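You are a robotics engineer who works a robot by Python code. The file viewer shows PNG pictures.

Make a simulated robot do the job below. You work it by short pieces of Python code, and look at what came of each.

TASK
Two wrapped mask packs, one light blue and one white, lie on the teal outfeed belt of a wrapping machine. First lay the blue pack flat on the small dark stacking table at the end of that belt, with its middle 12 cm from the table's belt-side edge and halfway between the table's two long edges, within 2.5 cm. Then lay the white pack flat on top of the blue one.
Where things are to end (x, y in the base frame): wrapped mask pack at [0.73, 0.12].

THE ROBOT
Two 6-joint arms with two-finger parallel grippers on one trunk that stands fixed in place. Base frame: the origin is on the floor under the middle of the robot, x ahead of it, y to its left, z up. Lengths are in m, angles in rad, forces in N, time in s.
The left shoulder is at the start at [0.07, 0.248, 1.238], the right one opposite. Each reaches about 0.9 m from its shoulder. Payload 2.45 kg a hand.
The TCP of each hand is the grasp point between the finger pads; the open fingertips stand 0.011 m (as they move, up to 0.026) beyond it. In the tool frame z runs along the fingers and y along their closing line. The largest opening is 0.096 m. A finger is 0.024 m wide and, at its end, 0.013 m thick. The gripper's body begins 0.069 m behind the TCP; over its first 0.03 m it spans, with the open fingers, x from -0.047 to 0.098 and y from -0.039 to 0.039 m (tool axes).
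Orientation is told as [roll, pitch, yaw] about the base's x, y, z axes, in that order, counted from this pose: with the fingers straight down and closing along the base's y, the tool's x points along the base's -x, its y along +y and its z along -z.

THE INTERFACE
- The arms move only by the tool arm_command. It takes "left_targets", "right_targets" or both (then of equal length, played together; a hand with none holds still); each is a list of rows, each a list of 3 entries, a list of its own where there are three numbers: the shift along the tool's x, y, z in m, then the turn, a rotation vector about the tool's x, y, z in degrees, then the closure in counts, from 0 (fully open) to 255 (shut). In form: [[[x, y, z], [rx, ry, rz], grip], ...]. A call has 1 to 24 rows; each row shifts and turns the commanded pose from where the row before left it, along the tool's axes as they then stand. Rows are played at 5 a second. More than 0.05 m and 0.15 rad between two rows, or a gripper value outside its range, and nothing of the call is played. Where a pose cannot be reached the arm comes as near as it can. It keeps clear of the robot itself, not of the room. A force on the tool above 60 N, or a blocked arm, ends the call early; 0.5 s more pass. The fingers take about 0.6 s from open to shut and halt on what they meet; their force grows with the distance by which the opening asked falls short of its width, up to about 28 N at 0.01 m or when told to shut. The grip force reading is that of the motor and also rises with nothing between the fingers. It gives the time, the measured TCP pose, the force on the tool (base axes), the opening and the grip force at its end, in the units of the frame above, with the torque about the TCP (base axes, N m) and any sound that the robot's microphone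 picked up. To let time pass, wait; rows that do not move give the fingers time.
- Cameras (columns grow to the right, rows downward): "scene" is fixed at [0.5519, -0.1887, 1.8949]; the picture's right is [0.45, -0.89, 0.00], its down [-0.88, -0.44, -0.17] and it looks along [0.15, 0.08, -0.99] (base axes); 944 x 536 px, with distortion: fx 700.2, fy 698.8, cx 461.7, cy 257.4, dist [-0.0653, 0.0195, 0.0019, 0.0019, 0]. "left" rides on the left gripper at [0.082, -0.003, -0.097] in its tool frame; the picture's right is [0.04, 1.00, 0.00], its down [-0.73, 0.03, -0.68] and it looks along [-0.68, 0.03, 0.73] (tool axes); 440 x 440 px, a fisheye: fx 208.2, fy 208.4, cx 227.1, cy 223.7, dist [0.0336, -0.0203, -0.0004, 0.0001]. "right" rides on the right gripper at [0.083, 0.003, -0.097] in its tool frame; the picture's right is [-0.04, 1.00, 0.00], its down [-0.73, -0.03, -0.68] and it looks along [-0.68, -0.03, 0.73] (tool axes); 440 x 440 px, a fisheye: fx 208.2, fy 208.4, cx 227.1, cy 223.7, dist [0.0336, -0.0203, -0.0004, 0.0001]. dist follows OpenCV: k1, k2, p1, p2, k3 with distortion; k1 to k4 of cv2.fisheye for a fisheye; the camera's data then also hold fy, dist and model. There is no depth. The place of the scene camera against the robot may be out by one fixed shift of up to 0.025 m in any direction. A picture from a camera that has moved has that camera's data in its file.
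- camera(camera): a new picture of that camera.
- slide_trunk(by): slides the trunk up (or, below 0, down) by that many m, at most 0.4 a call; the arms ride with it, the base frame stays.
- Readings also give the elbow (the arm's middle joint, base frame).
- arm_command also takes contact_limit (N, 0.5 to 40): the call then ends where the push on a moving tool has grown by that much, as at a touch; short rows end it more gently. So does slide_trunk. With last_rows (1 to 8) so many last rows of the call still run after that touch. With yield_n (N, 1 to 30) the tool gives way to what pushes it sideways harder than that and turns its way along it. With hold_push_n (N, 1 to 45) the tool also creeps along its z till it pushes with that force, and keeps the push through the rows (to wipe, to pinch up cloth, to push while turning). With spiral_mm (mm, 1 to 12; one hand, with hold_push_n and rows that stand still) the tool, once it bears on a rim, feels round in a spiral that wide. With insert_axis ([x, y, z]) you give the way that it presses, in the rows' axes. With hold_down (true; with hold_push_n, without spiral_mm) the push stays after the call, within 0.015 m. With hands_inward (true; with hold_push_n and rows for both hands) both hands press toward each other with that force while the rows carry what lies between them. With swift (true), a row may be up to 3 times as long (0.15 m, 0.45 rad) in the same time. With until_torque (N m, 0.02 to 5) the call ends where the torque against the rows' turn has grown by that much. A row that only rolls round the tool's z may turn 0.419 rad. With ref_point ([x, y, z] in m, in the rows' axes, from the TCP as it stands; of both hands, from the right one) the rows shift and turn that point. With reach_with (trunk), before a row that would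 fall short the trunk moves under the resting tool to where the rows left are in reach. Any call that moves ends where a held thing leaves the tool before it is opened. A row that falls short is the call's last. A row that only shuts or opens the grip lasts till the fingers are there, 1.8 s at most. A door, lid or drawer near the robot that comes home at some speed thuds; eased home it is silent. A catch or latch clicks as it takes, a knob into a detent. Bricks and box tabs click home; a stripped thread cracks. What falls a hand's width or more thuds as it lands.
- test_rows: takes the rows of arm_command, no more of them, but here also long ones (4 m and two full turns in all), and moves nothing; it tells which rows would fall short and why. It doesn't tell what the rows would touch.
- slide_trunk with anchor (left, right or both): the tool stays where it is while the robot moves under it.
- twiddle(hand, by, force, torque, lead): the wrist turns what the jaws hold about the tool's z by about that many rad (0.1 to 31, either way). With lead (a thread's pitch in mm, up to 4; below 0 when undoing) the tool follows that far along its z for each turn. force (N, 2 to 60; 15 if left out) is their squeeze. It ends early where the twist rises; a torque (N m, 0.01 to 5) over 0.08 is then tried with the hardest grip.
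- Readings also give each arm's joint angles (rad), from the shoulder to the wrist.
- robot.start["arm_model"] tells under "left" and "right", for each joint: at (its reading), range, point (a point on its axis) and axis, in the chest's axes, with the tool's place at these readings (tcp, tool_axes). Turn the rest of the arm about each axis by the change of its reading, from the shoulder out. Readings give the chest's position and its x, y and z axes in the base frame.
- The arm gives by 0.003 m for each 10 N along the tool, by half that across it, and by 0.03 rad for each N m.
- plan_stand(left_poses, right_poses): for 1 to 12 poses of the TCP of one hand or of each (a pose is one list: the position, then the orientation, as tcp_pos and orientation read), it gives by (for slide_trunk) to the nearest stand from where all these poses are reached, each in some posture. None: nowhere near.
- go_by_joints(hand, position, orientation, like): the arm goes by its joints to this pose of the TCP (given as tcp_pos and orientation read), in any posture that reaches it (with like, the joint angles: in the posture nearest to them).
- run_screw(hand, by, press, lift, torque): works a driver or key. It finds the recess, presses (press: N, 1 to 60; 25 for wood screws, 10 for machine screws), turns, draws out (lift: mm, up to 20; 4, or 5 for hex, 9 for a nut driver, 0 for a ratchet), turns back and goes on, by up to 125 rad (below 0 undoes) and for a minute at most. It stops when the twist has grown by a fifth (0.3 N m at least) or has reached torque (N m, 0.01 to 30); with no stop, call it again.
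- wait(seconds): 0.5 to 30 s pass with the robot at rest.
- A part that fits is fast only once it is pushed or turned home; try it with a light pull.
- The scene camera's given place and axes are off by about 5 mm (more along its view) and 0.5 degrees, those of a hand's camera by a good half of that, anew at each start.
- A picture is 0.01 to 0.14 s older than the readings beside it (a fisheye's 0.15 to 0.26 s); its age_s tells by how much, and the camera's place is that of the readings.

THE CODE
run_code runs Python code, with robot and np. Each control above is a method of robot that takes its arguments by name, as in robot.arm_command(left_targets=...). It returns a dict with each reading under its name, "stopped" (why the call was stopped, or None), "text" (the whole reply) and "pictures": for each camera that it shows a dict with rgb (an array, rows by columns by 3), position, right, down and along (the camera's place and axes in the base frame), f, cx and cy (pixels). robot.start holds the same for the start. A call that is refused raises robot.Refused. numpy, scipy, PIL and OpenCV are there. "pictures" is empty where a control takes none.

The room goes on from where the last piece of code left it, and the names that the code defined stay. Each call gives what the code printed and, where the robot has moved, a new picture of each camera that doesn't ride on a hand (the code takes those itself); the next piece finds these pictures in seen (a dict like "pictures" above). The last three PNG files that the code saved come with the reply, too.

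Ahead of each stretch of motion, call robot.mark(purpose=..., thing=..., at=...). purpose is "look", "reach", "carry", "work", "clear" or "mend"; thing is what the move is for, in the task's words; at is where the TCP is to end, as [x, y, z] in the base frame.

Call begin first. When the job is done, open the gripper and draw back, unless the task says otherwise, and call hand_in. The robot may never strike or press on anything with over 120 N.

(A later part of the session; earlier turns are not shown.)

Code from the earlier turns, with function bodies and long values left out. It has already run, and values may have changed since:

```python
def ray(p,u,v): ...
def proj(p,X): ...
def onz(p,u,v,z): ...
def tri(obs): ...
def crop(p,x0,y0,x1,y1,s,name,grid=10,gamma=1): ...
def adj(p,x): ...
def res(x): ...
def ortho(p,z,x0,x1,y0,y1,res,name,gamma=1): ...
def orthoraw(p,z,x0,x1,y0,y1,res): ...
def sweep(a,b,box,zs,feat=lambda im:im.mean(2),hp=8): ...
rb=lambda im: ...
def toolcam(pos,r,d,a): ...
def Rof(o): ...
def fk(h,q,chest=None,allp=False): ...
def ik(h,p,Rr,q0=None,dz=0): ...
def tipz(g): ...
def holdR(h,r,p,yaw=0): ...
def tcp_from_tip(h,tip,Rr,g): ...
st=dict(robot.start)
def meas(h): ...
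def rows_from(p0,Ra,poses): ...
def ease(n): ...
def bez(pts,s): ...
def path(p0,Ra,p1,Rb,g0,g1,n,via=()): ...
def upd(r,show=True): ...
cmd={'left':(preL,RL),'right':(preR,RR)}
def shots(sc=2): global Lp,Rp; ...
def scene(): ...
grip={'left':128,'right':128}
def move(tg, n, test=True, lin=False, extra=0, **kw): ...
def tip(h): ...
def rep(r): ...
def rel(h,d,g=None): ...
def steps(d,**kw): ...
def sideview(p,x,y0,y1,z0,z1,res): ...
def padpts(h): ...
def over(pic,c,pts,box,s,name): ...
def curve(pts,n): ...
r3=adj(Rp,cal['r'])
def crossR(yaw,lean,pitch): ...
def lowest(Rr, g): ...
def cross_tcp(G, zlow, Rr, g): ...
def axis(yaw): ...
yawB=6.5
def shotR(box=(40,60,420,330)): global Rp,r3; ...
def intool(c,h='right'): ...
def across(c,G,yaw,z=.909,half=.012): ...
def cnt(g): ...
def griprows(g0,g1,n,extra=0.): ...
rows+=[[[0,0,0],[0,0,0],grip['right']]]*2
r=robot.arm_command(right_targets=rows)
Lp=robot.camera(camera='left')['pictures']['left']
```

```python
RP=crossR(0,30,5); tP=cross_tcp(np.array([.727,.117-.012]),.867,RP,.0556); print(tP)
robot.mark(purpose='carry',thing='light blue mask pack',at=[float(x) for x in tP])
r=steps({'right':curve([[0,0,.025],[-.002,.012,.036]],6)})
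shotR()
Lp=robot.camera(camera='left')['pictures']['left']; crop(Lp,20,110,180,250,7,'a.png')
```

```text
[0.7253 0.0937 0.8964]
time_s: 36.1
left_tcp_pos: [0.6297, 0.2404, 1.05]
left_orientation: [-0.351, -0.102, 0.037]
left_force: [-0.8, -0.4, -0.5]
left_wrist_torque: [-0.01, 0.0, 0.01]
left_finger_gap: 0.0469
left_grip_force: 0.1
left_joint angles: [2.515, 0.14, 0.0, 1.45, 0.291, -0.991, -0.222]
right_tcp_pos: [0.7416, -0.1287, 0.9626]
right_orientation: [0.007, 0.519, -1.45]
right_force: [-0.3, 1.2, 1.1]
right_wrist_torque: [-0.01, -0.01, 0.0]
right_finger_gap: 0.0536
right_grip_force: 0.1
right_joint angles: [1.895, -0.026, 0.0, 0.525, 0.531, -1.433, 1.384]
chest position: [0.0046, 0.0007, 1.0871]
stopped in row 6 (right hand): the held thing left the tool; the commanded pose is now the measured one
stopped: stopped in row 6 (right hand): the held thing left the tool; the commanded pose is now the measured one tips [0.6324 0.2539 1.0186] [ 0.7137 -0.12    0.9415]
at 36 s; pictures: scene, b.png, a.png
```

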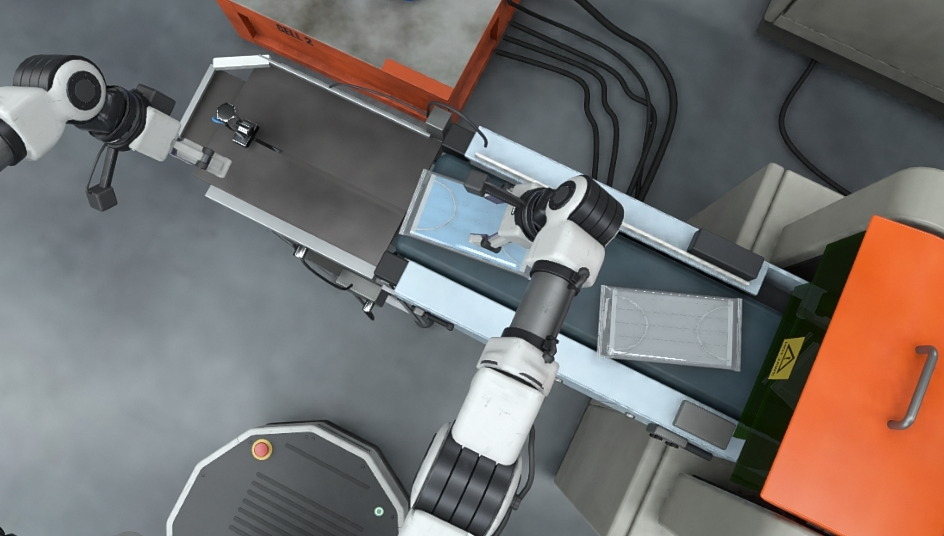

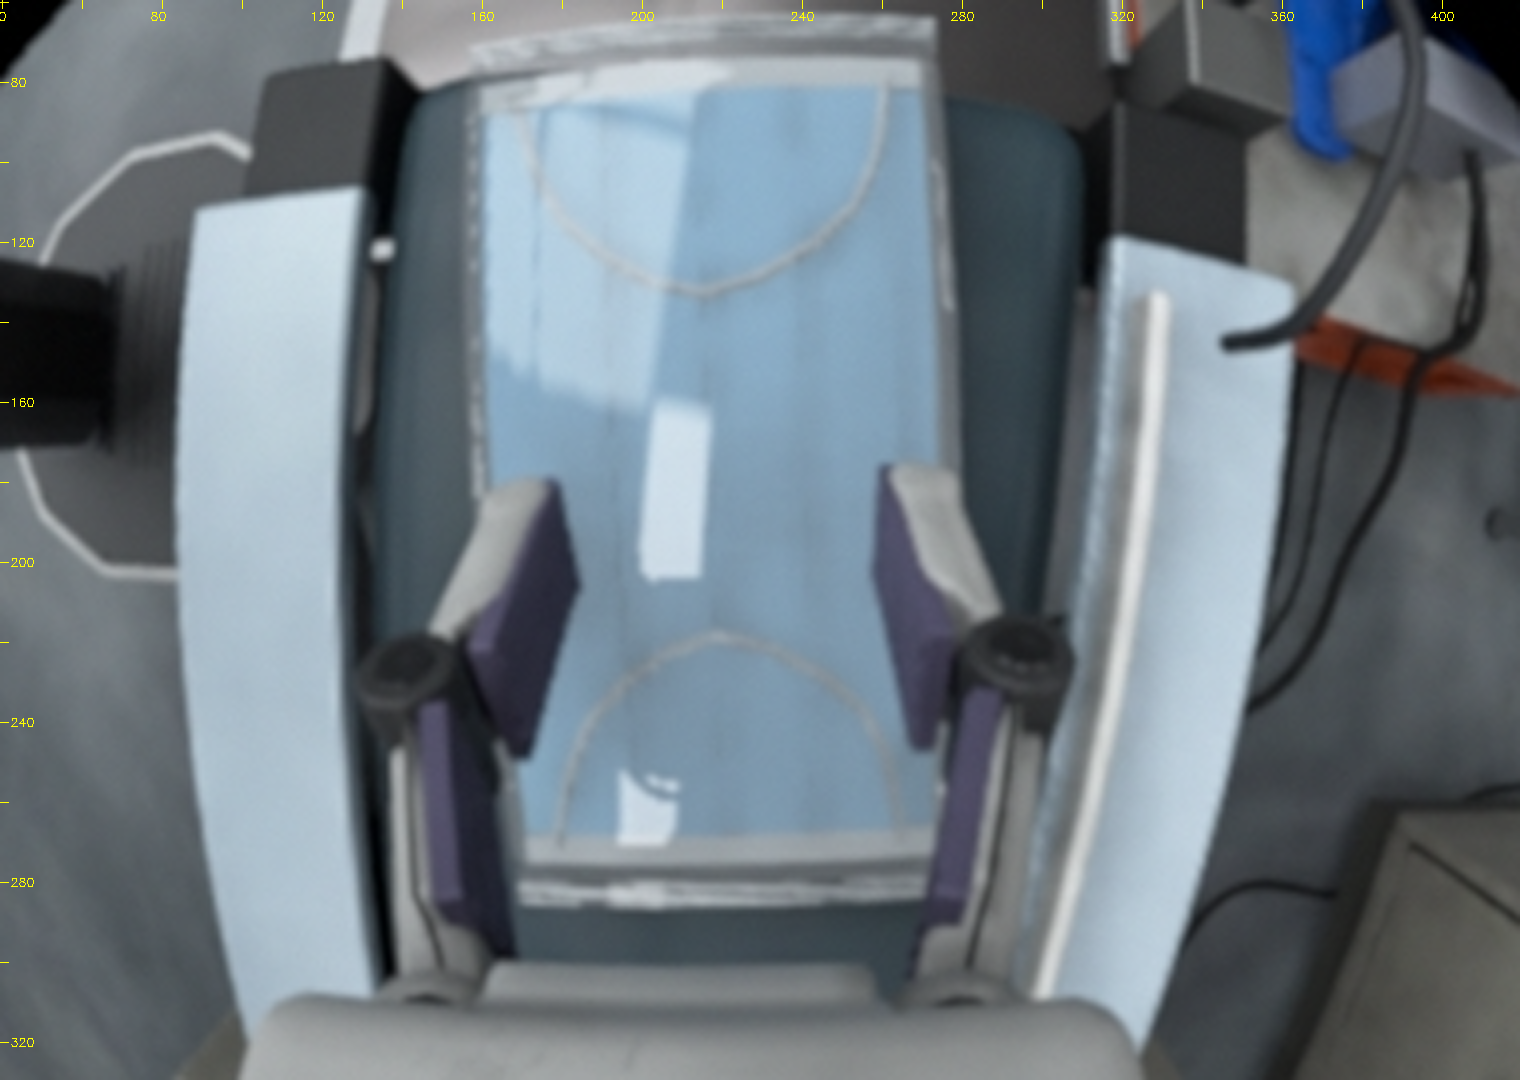

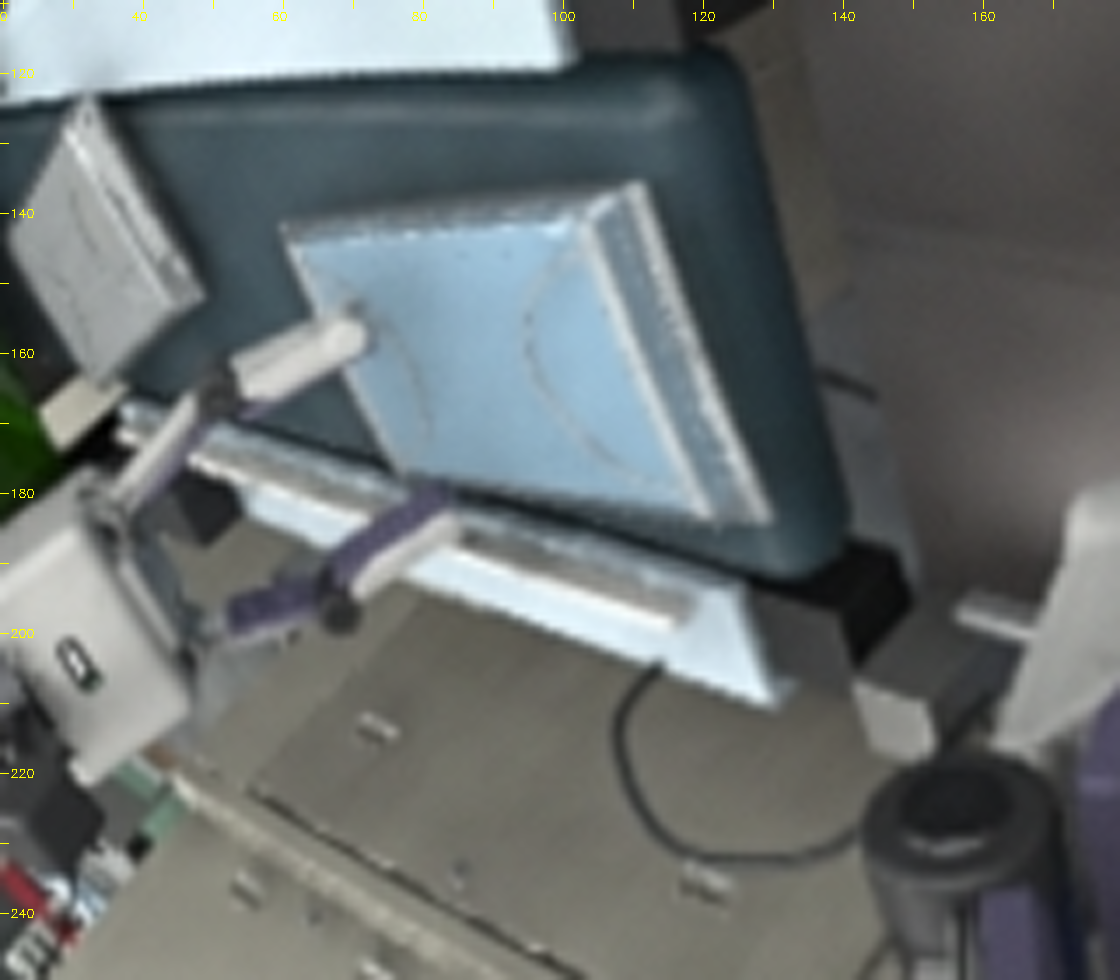

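```python
def center_offset(c,yaw,G):
    # pack centre line against the fingers' mid-plane, both as this camera sees them
    a=axis(yaw); n=np.array([a[1],-a[0],0]); out=[]
    for t in(-.06,.045,.07):
        e=across(c,np.array(G)+t*a,yaw,half=.008); out.append((t,e.mean(),float(np.diff(e)[0])))
    o,d=ray(c,219.5,180); m=o+d*0.139
    return np.array(out),float((m-np.r_[G,0])@n)
p,Rr=meas('right'); print(center_offset(Rp,yawB,p[:2]))
C=np.array([onz(r3,u,v,.909) for u,v in[(157,71),(273,64),(169.5,286),(271,283.5)]]); print(C,C.mean(0))
s3=scene(); ortho(s3,0.909,0.62,0.86,-0.32,0.04,0.0003,'c.png');
```

```text
(array([[-0.06  , -0.0034,  0.1198],
       [ 0.045 , -0.0075,  0.107 ],
       [ 0.07  , -0.0076,  0.1068]]), -0.00424525981080747)
[[ 0.6667 -0.0102  0.909 ]
 [ 0.772   0.0018  0.909 ]
 [ 0.6896 -0.2182  0.909 ]
 [ 0.7904 -0.2056  0.909 ]] [ 0.7297 -0.108   0.909 ]
at 36 s; pictures: c.png
```

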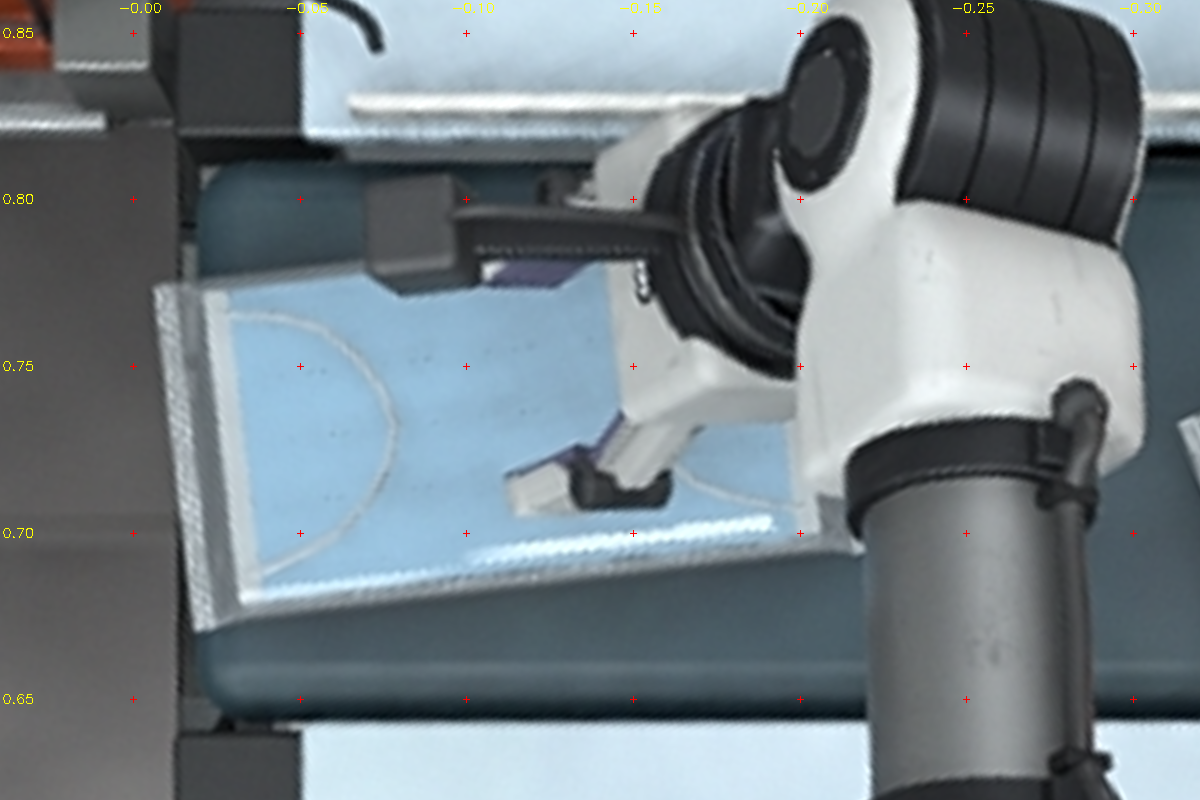

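```python
p,Rr=meas('right'); a=axis(yawB); n=np.array([a[1],-a[0]])
cl=p[:2]-.0033*n; GB=cl+a*((np.array([.734,-.113])-cl)@a-.006)
RB=crossR(yawB,16,0); tB=cross_tcp(GB,.9035,RB,.096); print(GB,tB)
robot.mark(purpose='mend',thing='light blue mask pack',at=[float(x) for x in tB])
cmd['right']=(p,Rr); grip['right']=0
r=move({'right':(tB+[0,0,.022],RB,0)},6)
shotR(); print(center_offset(Rp,yawB,meas('right')[0][:2]))
```

```text
[ 0.7371 -0.1187] [ 0.7373 -0.1198  0.9174]
time_s: 37.7
left_tcp_pos: [0.6299, 0.2406, 1.0498]
left_orientation: [-0.351, -0.102, 0.037]
left_force: [0.7, 0.3, 0.1]
left_wrist_torque: [0.01, 0.0, 0.02]
left_finger_gap: 0.0469
left_grip_force: 0.1
left_joint angles: [2.515, 0.14, 0.0, 1.45, 0.291, -0.991, -0.222]
right_tcp_pos: [0.7365, -0.1185, 0.9392]
right_orientation: [0.002, 0.28, -1.455]
right_force: [0.1, 0.6, 0.2]
right_wrist_torque: [0.03, -0.03, -0.02]
right_finger_gap: 0.0958
right_grip_force: 0.1
right_joint angles: [1.939, -0.112, 0.0, 0.63, 0.33, -1.318, 1.475]
chest position: [0.0048, 0.0009, 1.0871]
stopped: None tips [0.6326 0.2541 1.0184] [ 0.6886 -0.121   0.9284]
(array([[-0.06  , -0.001 ,  0.1135],
       [ 0.045 , -0.006 ,  0.1045],
       [ 0.07  , -0.0062,  0.1045]]), -0.00715394623904393)
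at 38 s; pictures: scene, b.png
```

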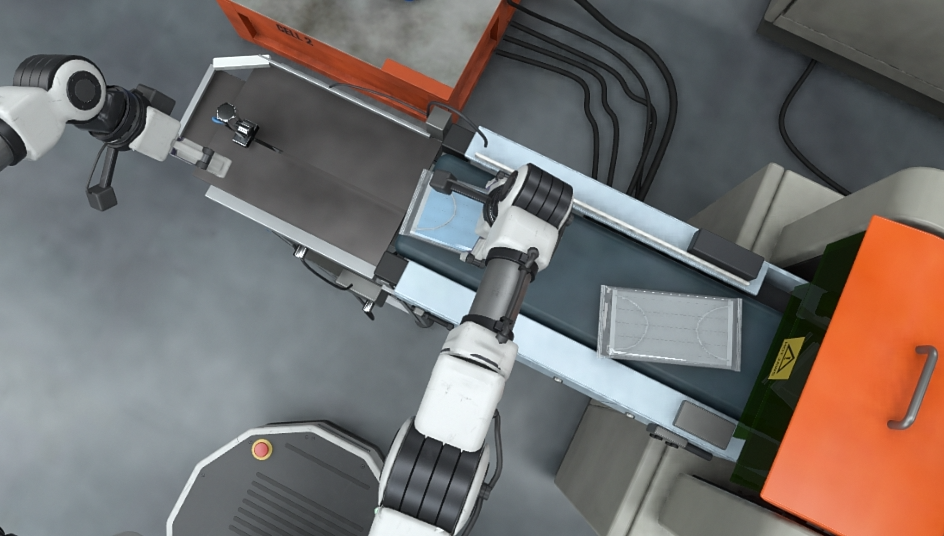

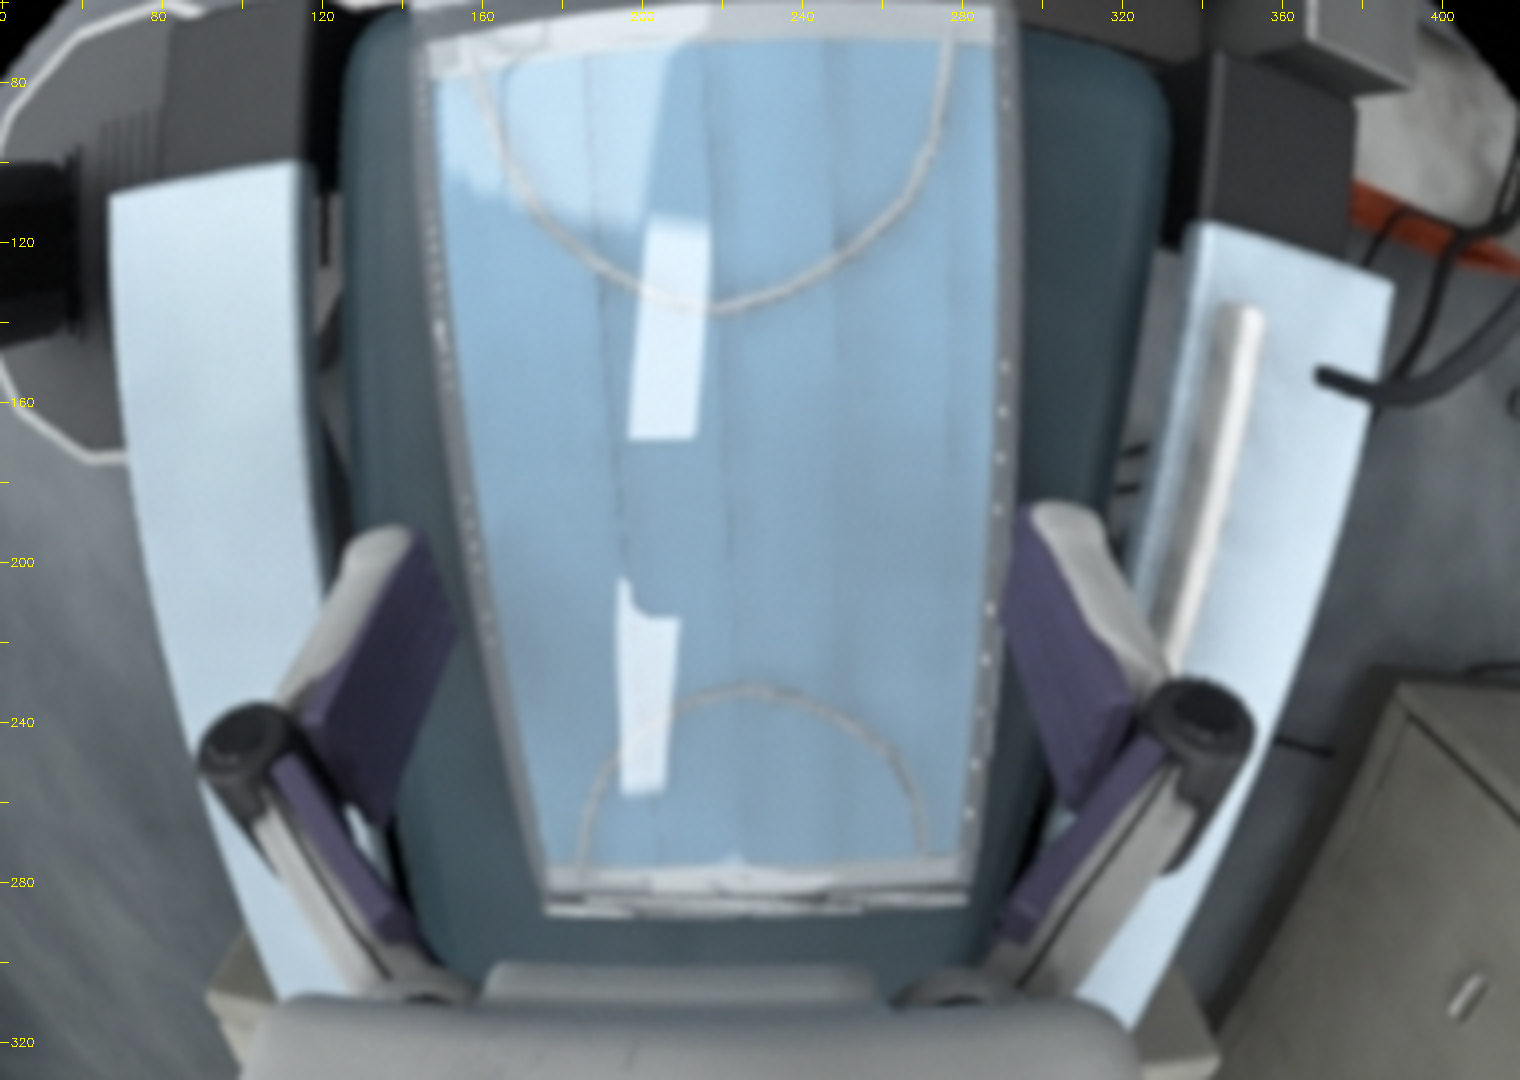

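```python
r=steps({'right':[[.0008,0,-.003],[.0002,0,-.003]]+[[0,0,-.003]]*3+[[0,0,-.002]]*2+[[0,0,-.0012]]*6},contact_limit=7)
shotR(); crop(Rp,115,160,325,260,7,'a.png')
print(meas('right')[0][2]+lowest(meas('right')[1],st['right_finger_gap']))
Lp=robot.camera(camera='left')['pictures']['left']; crop(Lp,40,120,150,210,10,'c.png')
```

```text
time_s: 40.7
left_tcp_pos: [0.6296, 0.2406, 1.0499]
left_orientation: [-0.353, -0.104, 0.037]
left_force: [-0.9, 0.5, 0.0]
left_wrist_torque: [-0.02, -0.01, -0.03]
left_finger_gap: 0.0469
left_grip_force: 0.2
left_joint angles: [2.513, 0.14, 0.0, 1.449, 0.291, -0.991, -0.222]
right_tcp_pos: [0.7372, -0.1206, 0.9155]
right_orientation: [0.004, 0.28, -1.455]
right_force: [-0.8, 0.1, 5.0]
right_wrist_torque: [-0.05, -0.04, 0.01]
right_finger_gap: 0.0958
right_grip_force: 1.0
right_joint angles: [1.897, -0.11, 0.0, 0.62, 0.328, -1.286, 1.464]
chest position: [0.0041, 0.001, 1.0871]
stopped: None tips [0.6324 0.2541 1.0185] [ 0.6893 -0.123   0.9046]
0.901304289300349
at 41 s; pictures: scene, b.png, a.png, c.png
```

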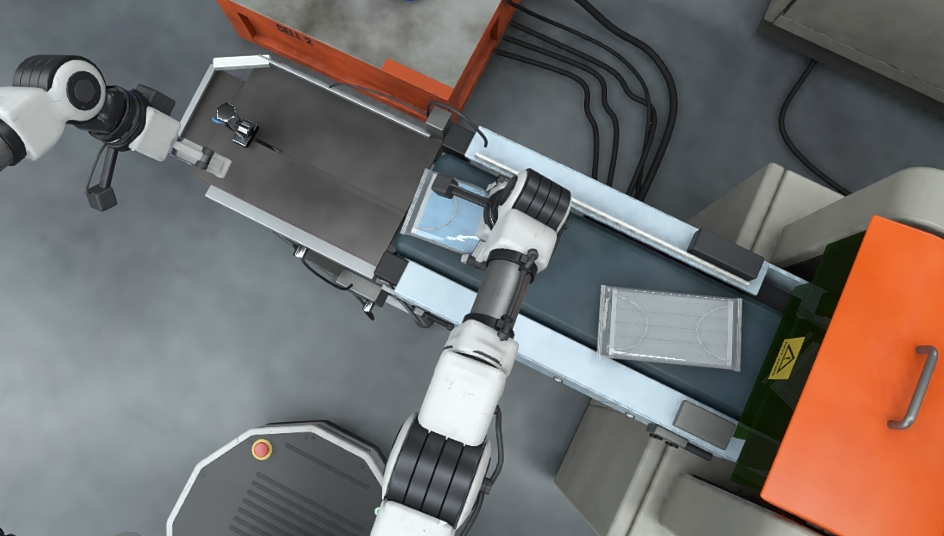

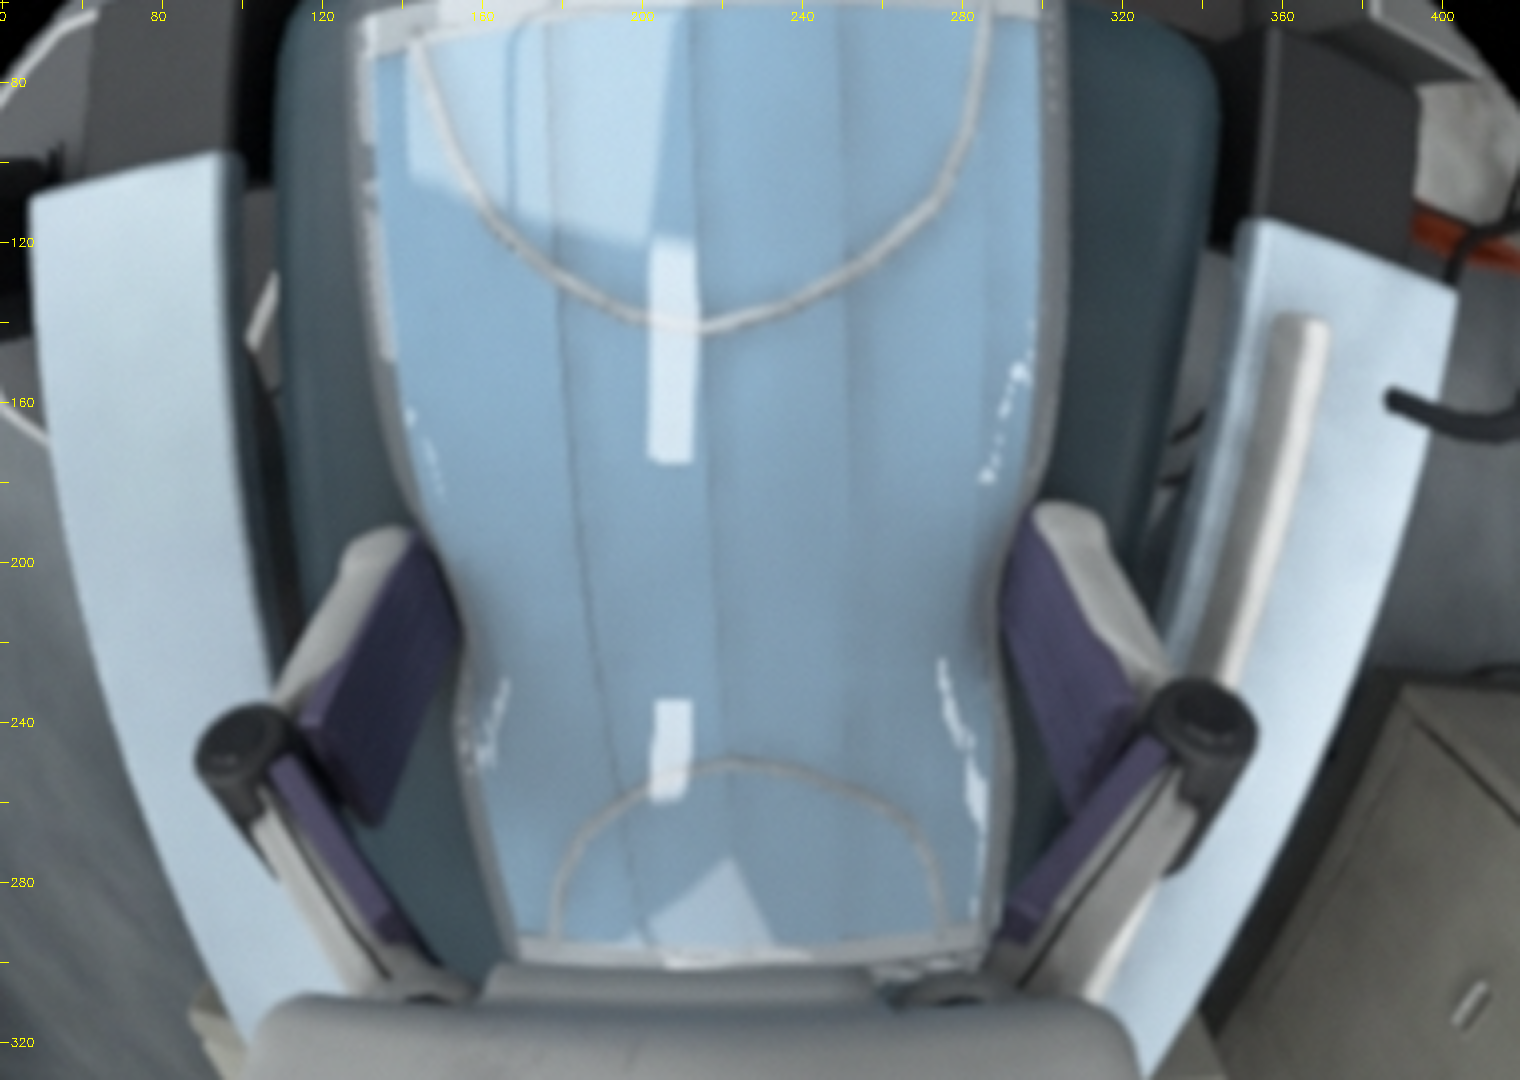

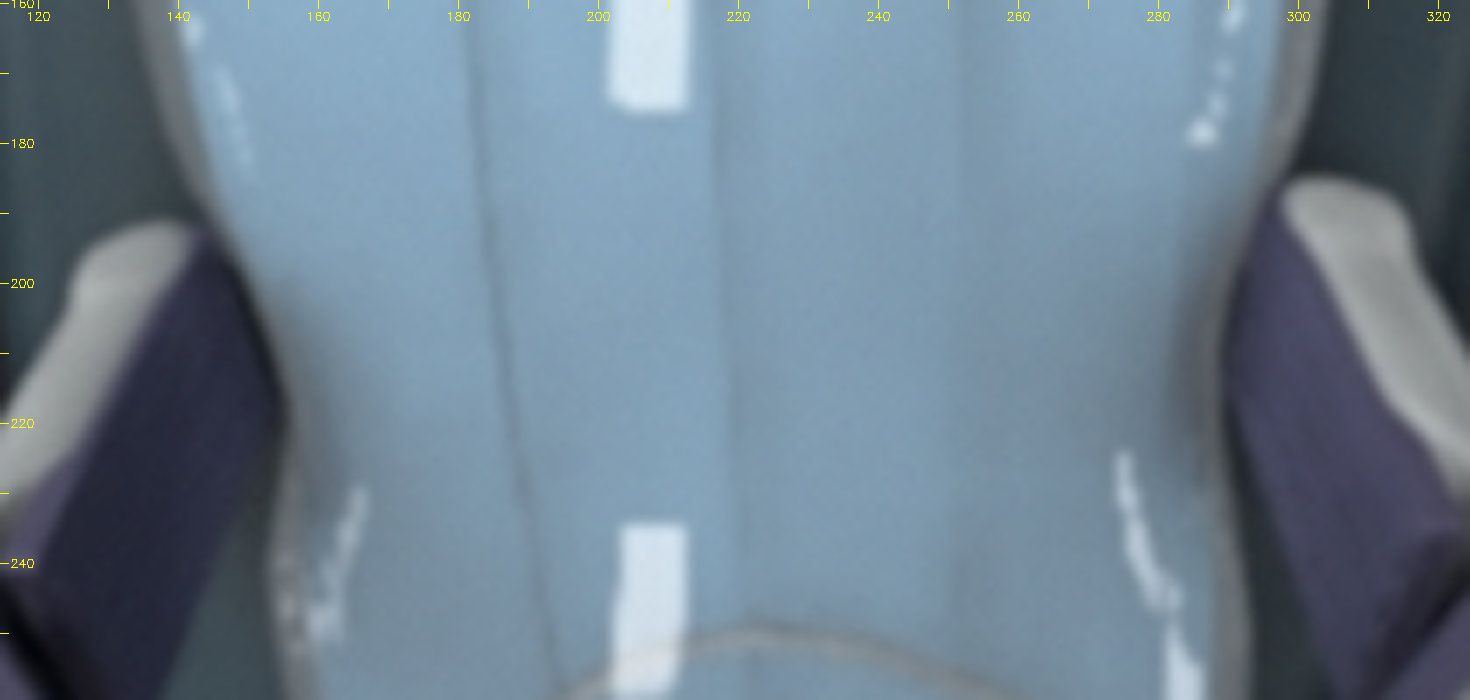

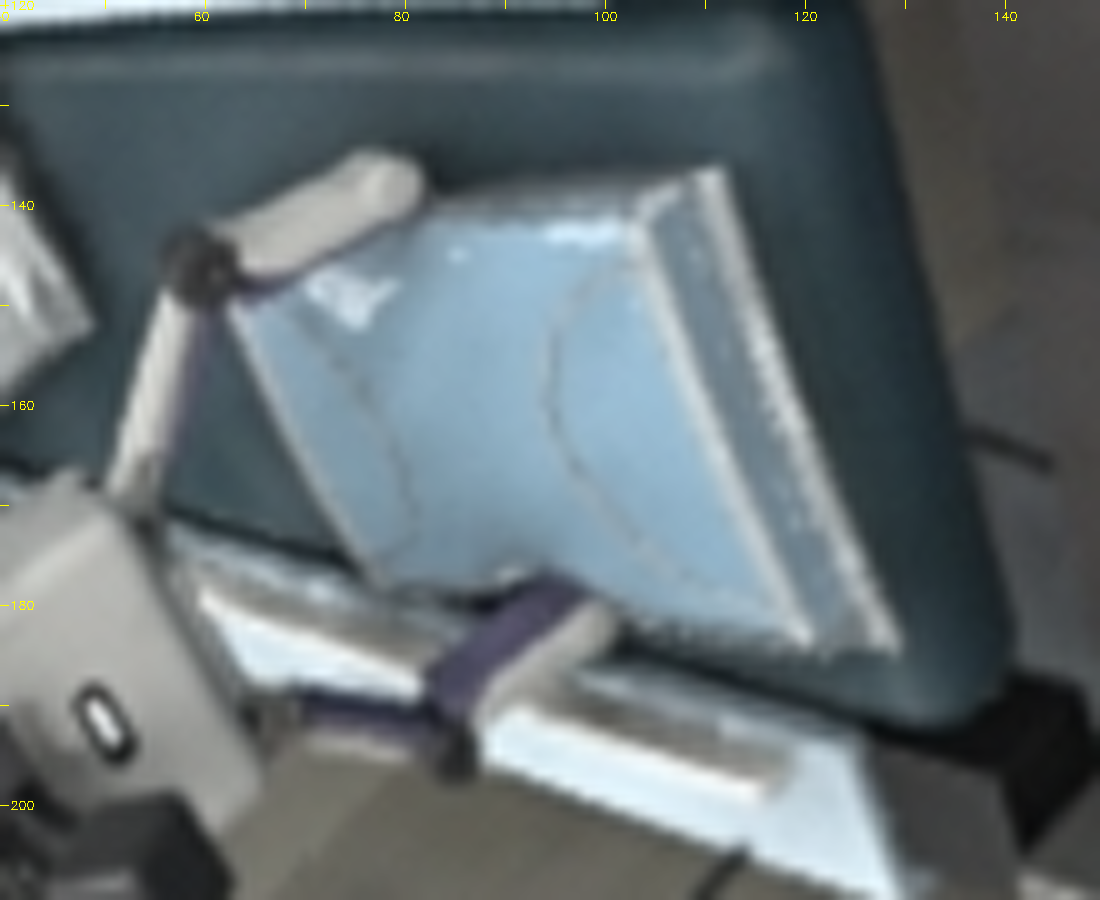

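```python
r=steps({'right':[[0,0,-.001]]*4+[[0,0,0]]*3},contact_limit=11)
shotR(); crop(Rp,115,160,325,260,7,'a.png')
print(meas('right')[0][2]+lowest(meas('right')[1],st['right_finger_gap']))
Lp=robot.camera(camera='left')['pictures']['left']; crop(Lp,40,120,150,210,10,'c.png')
```

```text
time_s: 42.2
left_tcp_pos: [0.6292, 0.2409, 1.05]
left_orientation: [-0.353, -0.104, 0.037]
left_force: [0.3, 0.4, -0.2]
left_mean force: [0.13, 0.0, -0.1]
left_wrist_torque: [-0.01, 0.0, 0.0]
left_finger_gap: 0.0469
left_grip_force: 0.1
left_joint angles: [2.512, 0.14, 0.0, 1.447, 0.291, -0.991, -0.222]
right_tcp_pos: [0.7372, -0.1199, 0.9135]
right_orientation: [0.0, 0.278, -1.456]
right_force: [-0.3, 0.7, 10.3]
right_mean force: [-0.75, 1.17, 10.05]
right_wrist_torque: [-0.07, 0.19, -0.01]
right_finger_gap: 0.0958
right_grip_force: 1.4
right_joint angles: [1.89, -0.11, 0.0, 0.611, 0.325, -1.292, 1.468]
chest position: [0.0057, 0.0007, 1.0873]
stopped: None tips [0.632  0.2544 1.0186] [ 0.6893 -0.1224  0.9028]
0.8995283624716204
at 42 s; pictures: scene, b.png, a.png, c.png
```

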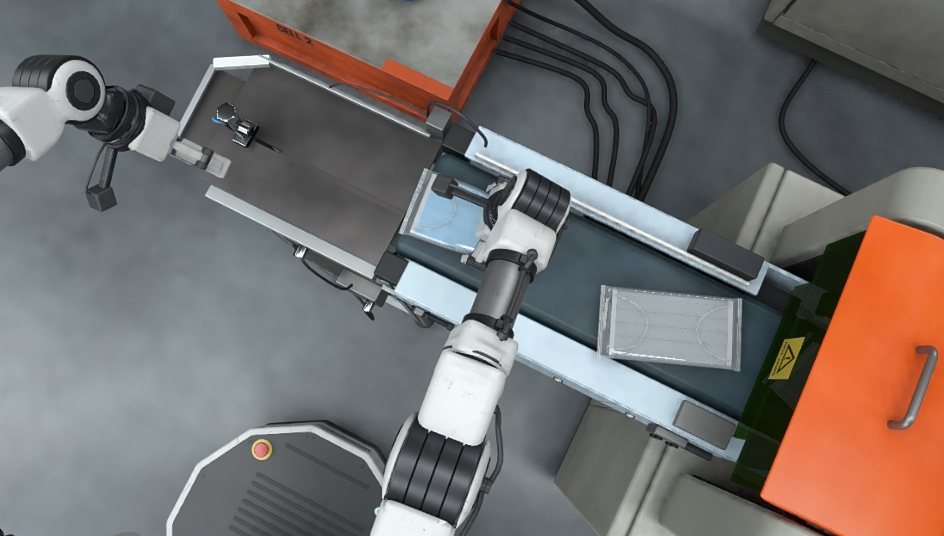

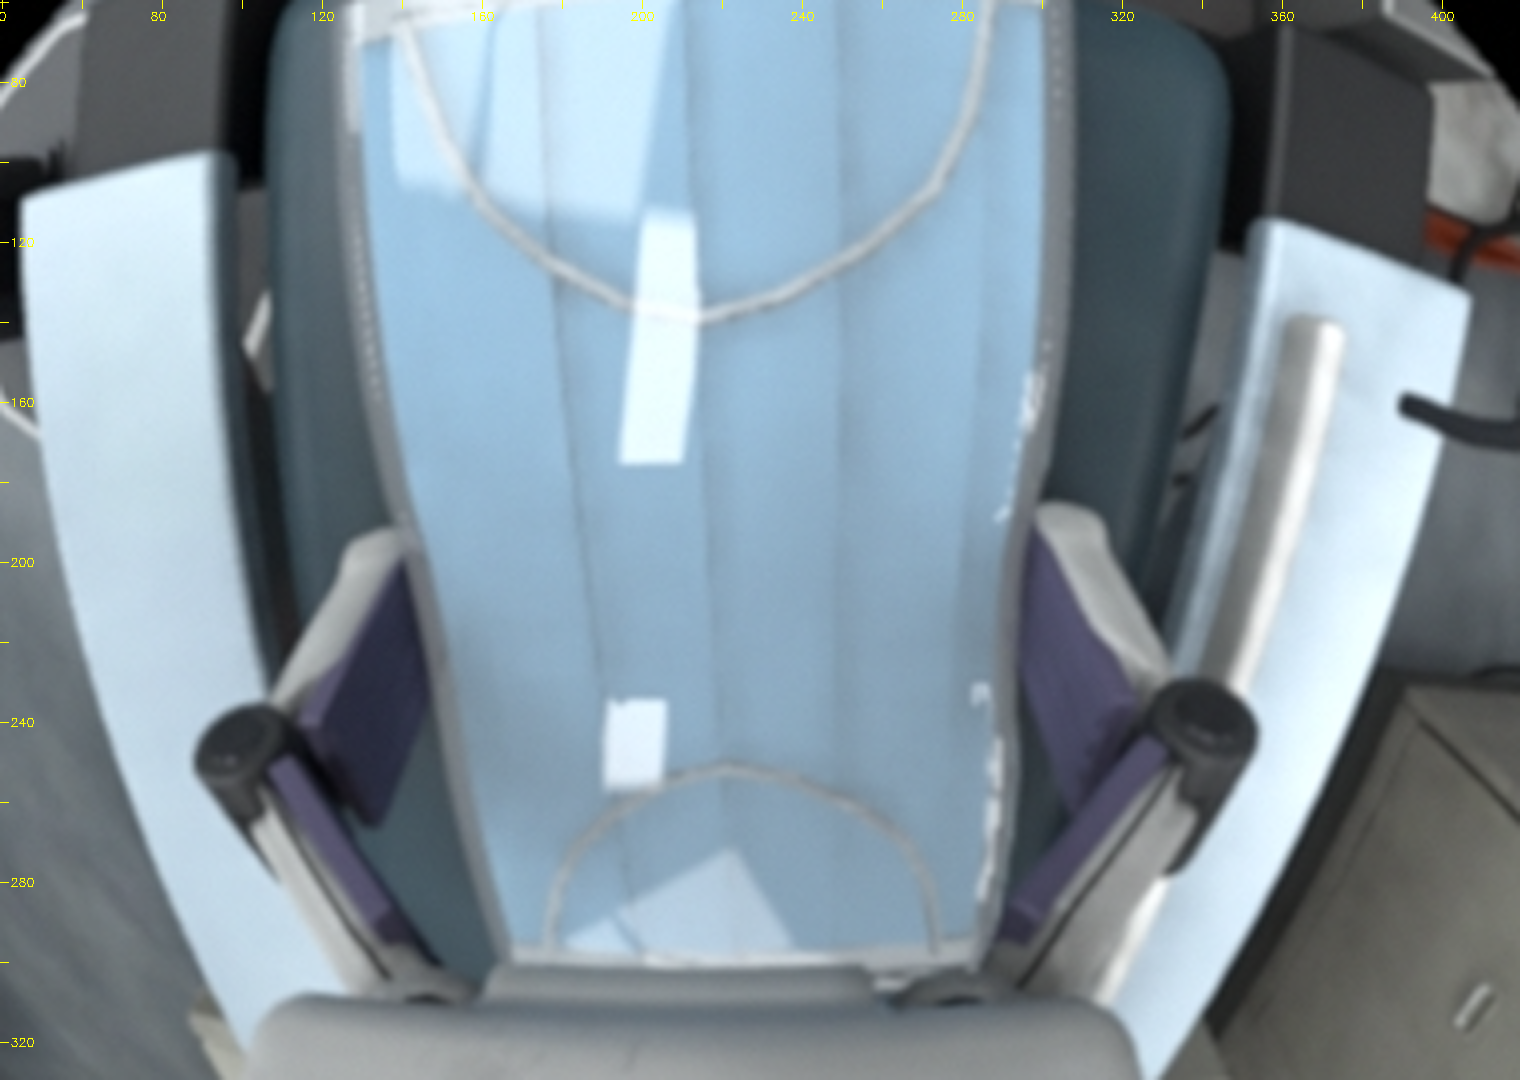

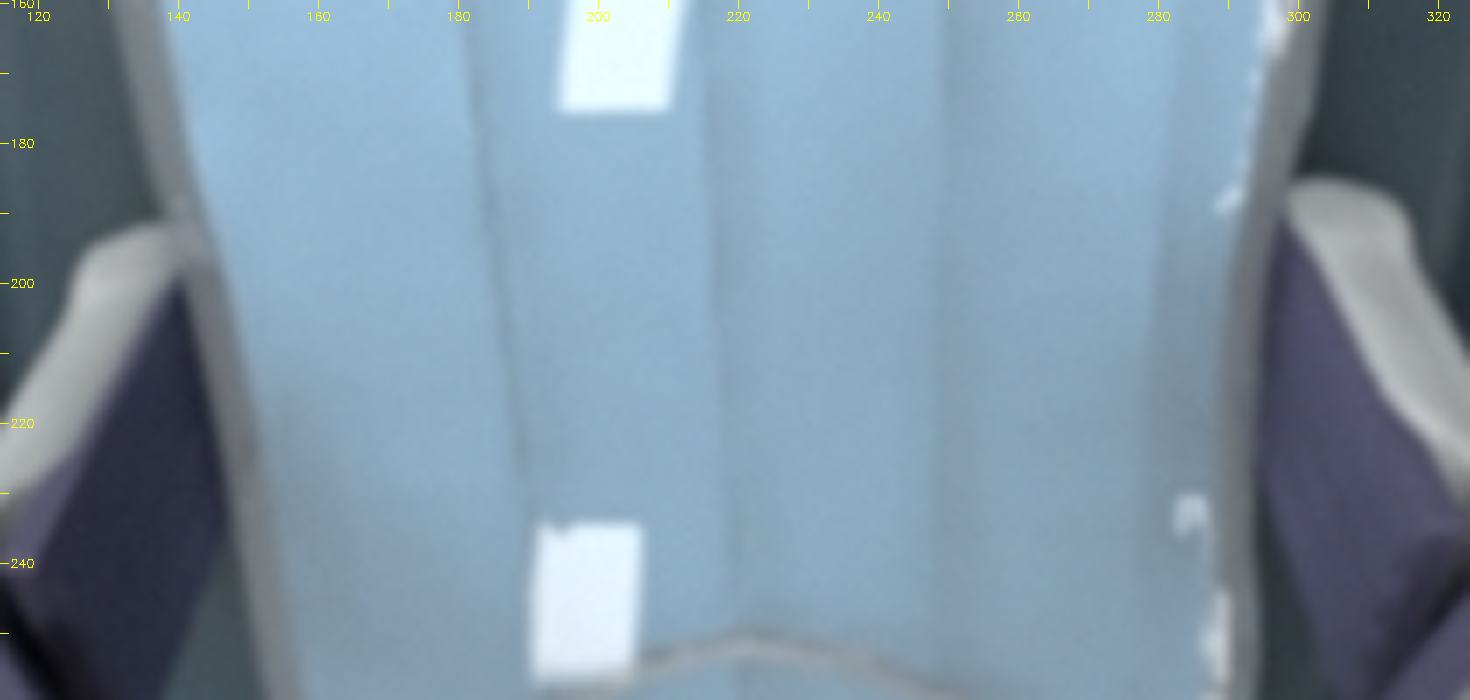

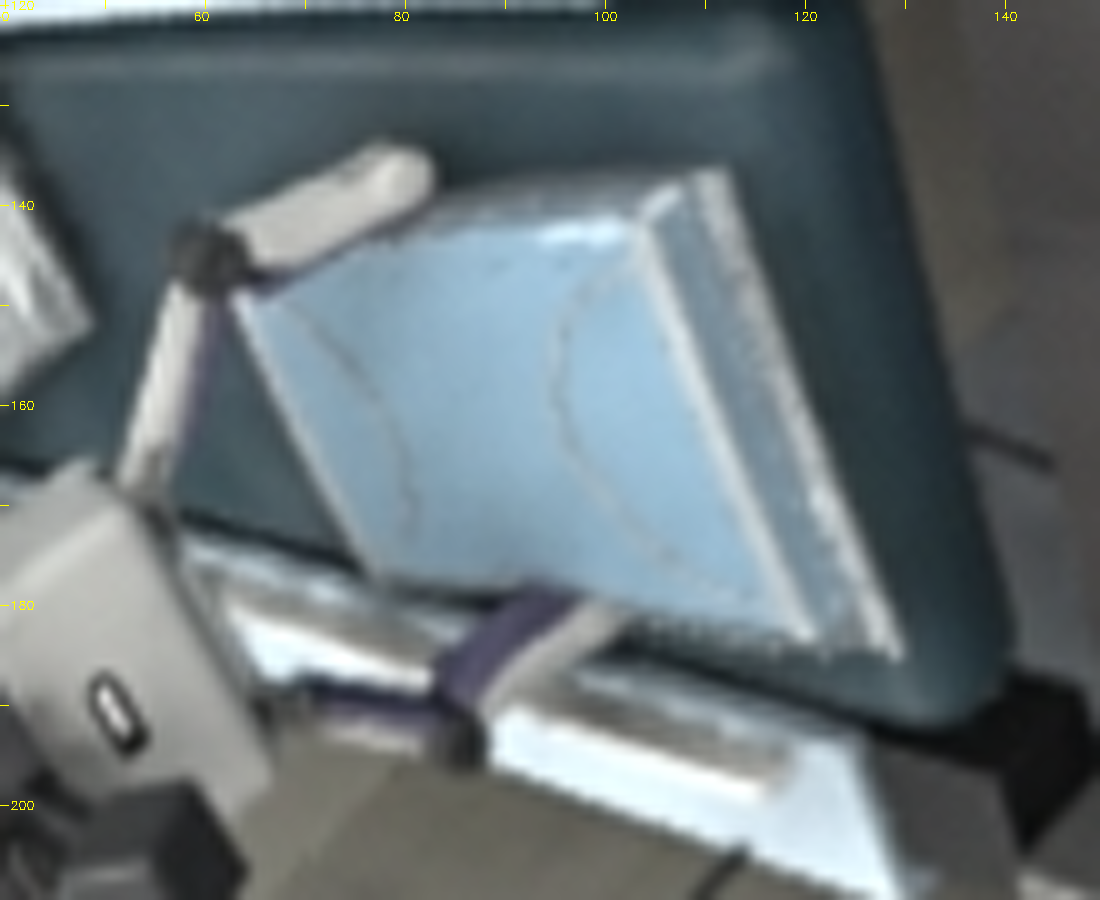

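```python
rows=[[[0,0,-.002],[0,0,0],0]]+griprows(.096,.076,4,extra=0); grip['right']=rows[-1][2]; rows+=[[[0,0,0],[0,0,0],grip['right']]]*2
r=robot.arm_command(right_targets=rows); upd(r,False); rep(r)
shotR()
print(meas('right')[0][2]+lowest(meas('right')[1],st['right_finger_gap']))
Lp=robot.camera(camera='left')['pictures']['left']; crop(Lp,40,120,150,210,10,'c.png')
```

```text
time_s: 43.8
left_tcp_pos: [0.6282, 0.2404, 1.05]
left_orientation: [-0.353, -0.104, 0.037]
left_force: [0.5, -1.0, -0.2]
left_mean force: [-0.22, -0.39, -0.07]
left_wrist_torque: [0.04, 0.04, 0.01]
left_finger_gap: 0.0469
left_grip_force: 0.0
left_joint angles: [2.513, 0.14, 0.0, 1.449, 0.291, -0.991, -0.222]
right_tcp_pos: [0.7388, -0.1211, 0.9199]
right_orientation: [0.0, 0.278, -1.456]
right_force: [0.7, 2.0, 6.2]
right_mean force: [0.73, 1.28, 5.81]
right_wrist_torque: [-0.03, 0.14, -0.04]
right_finger_gap: 0.078
right_grip_force: 5.3
right_joint angles: [1.897, -0.106, 0.0, 0.602, 0.325, -1.306, 1.471]
chest position: [0.0039, 0.0013, 1.0875]
stopped: None tips [0.631  0.2539 1.0186] [ 0.6995 -0.1205  0.9022]
0.8988739158094935
at 44 s; pictures: scene, b.png, c.png
```

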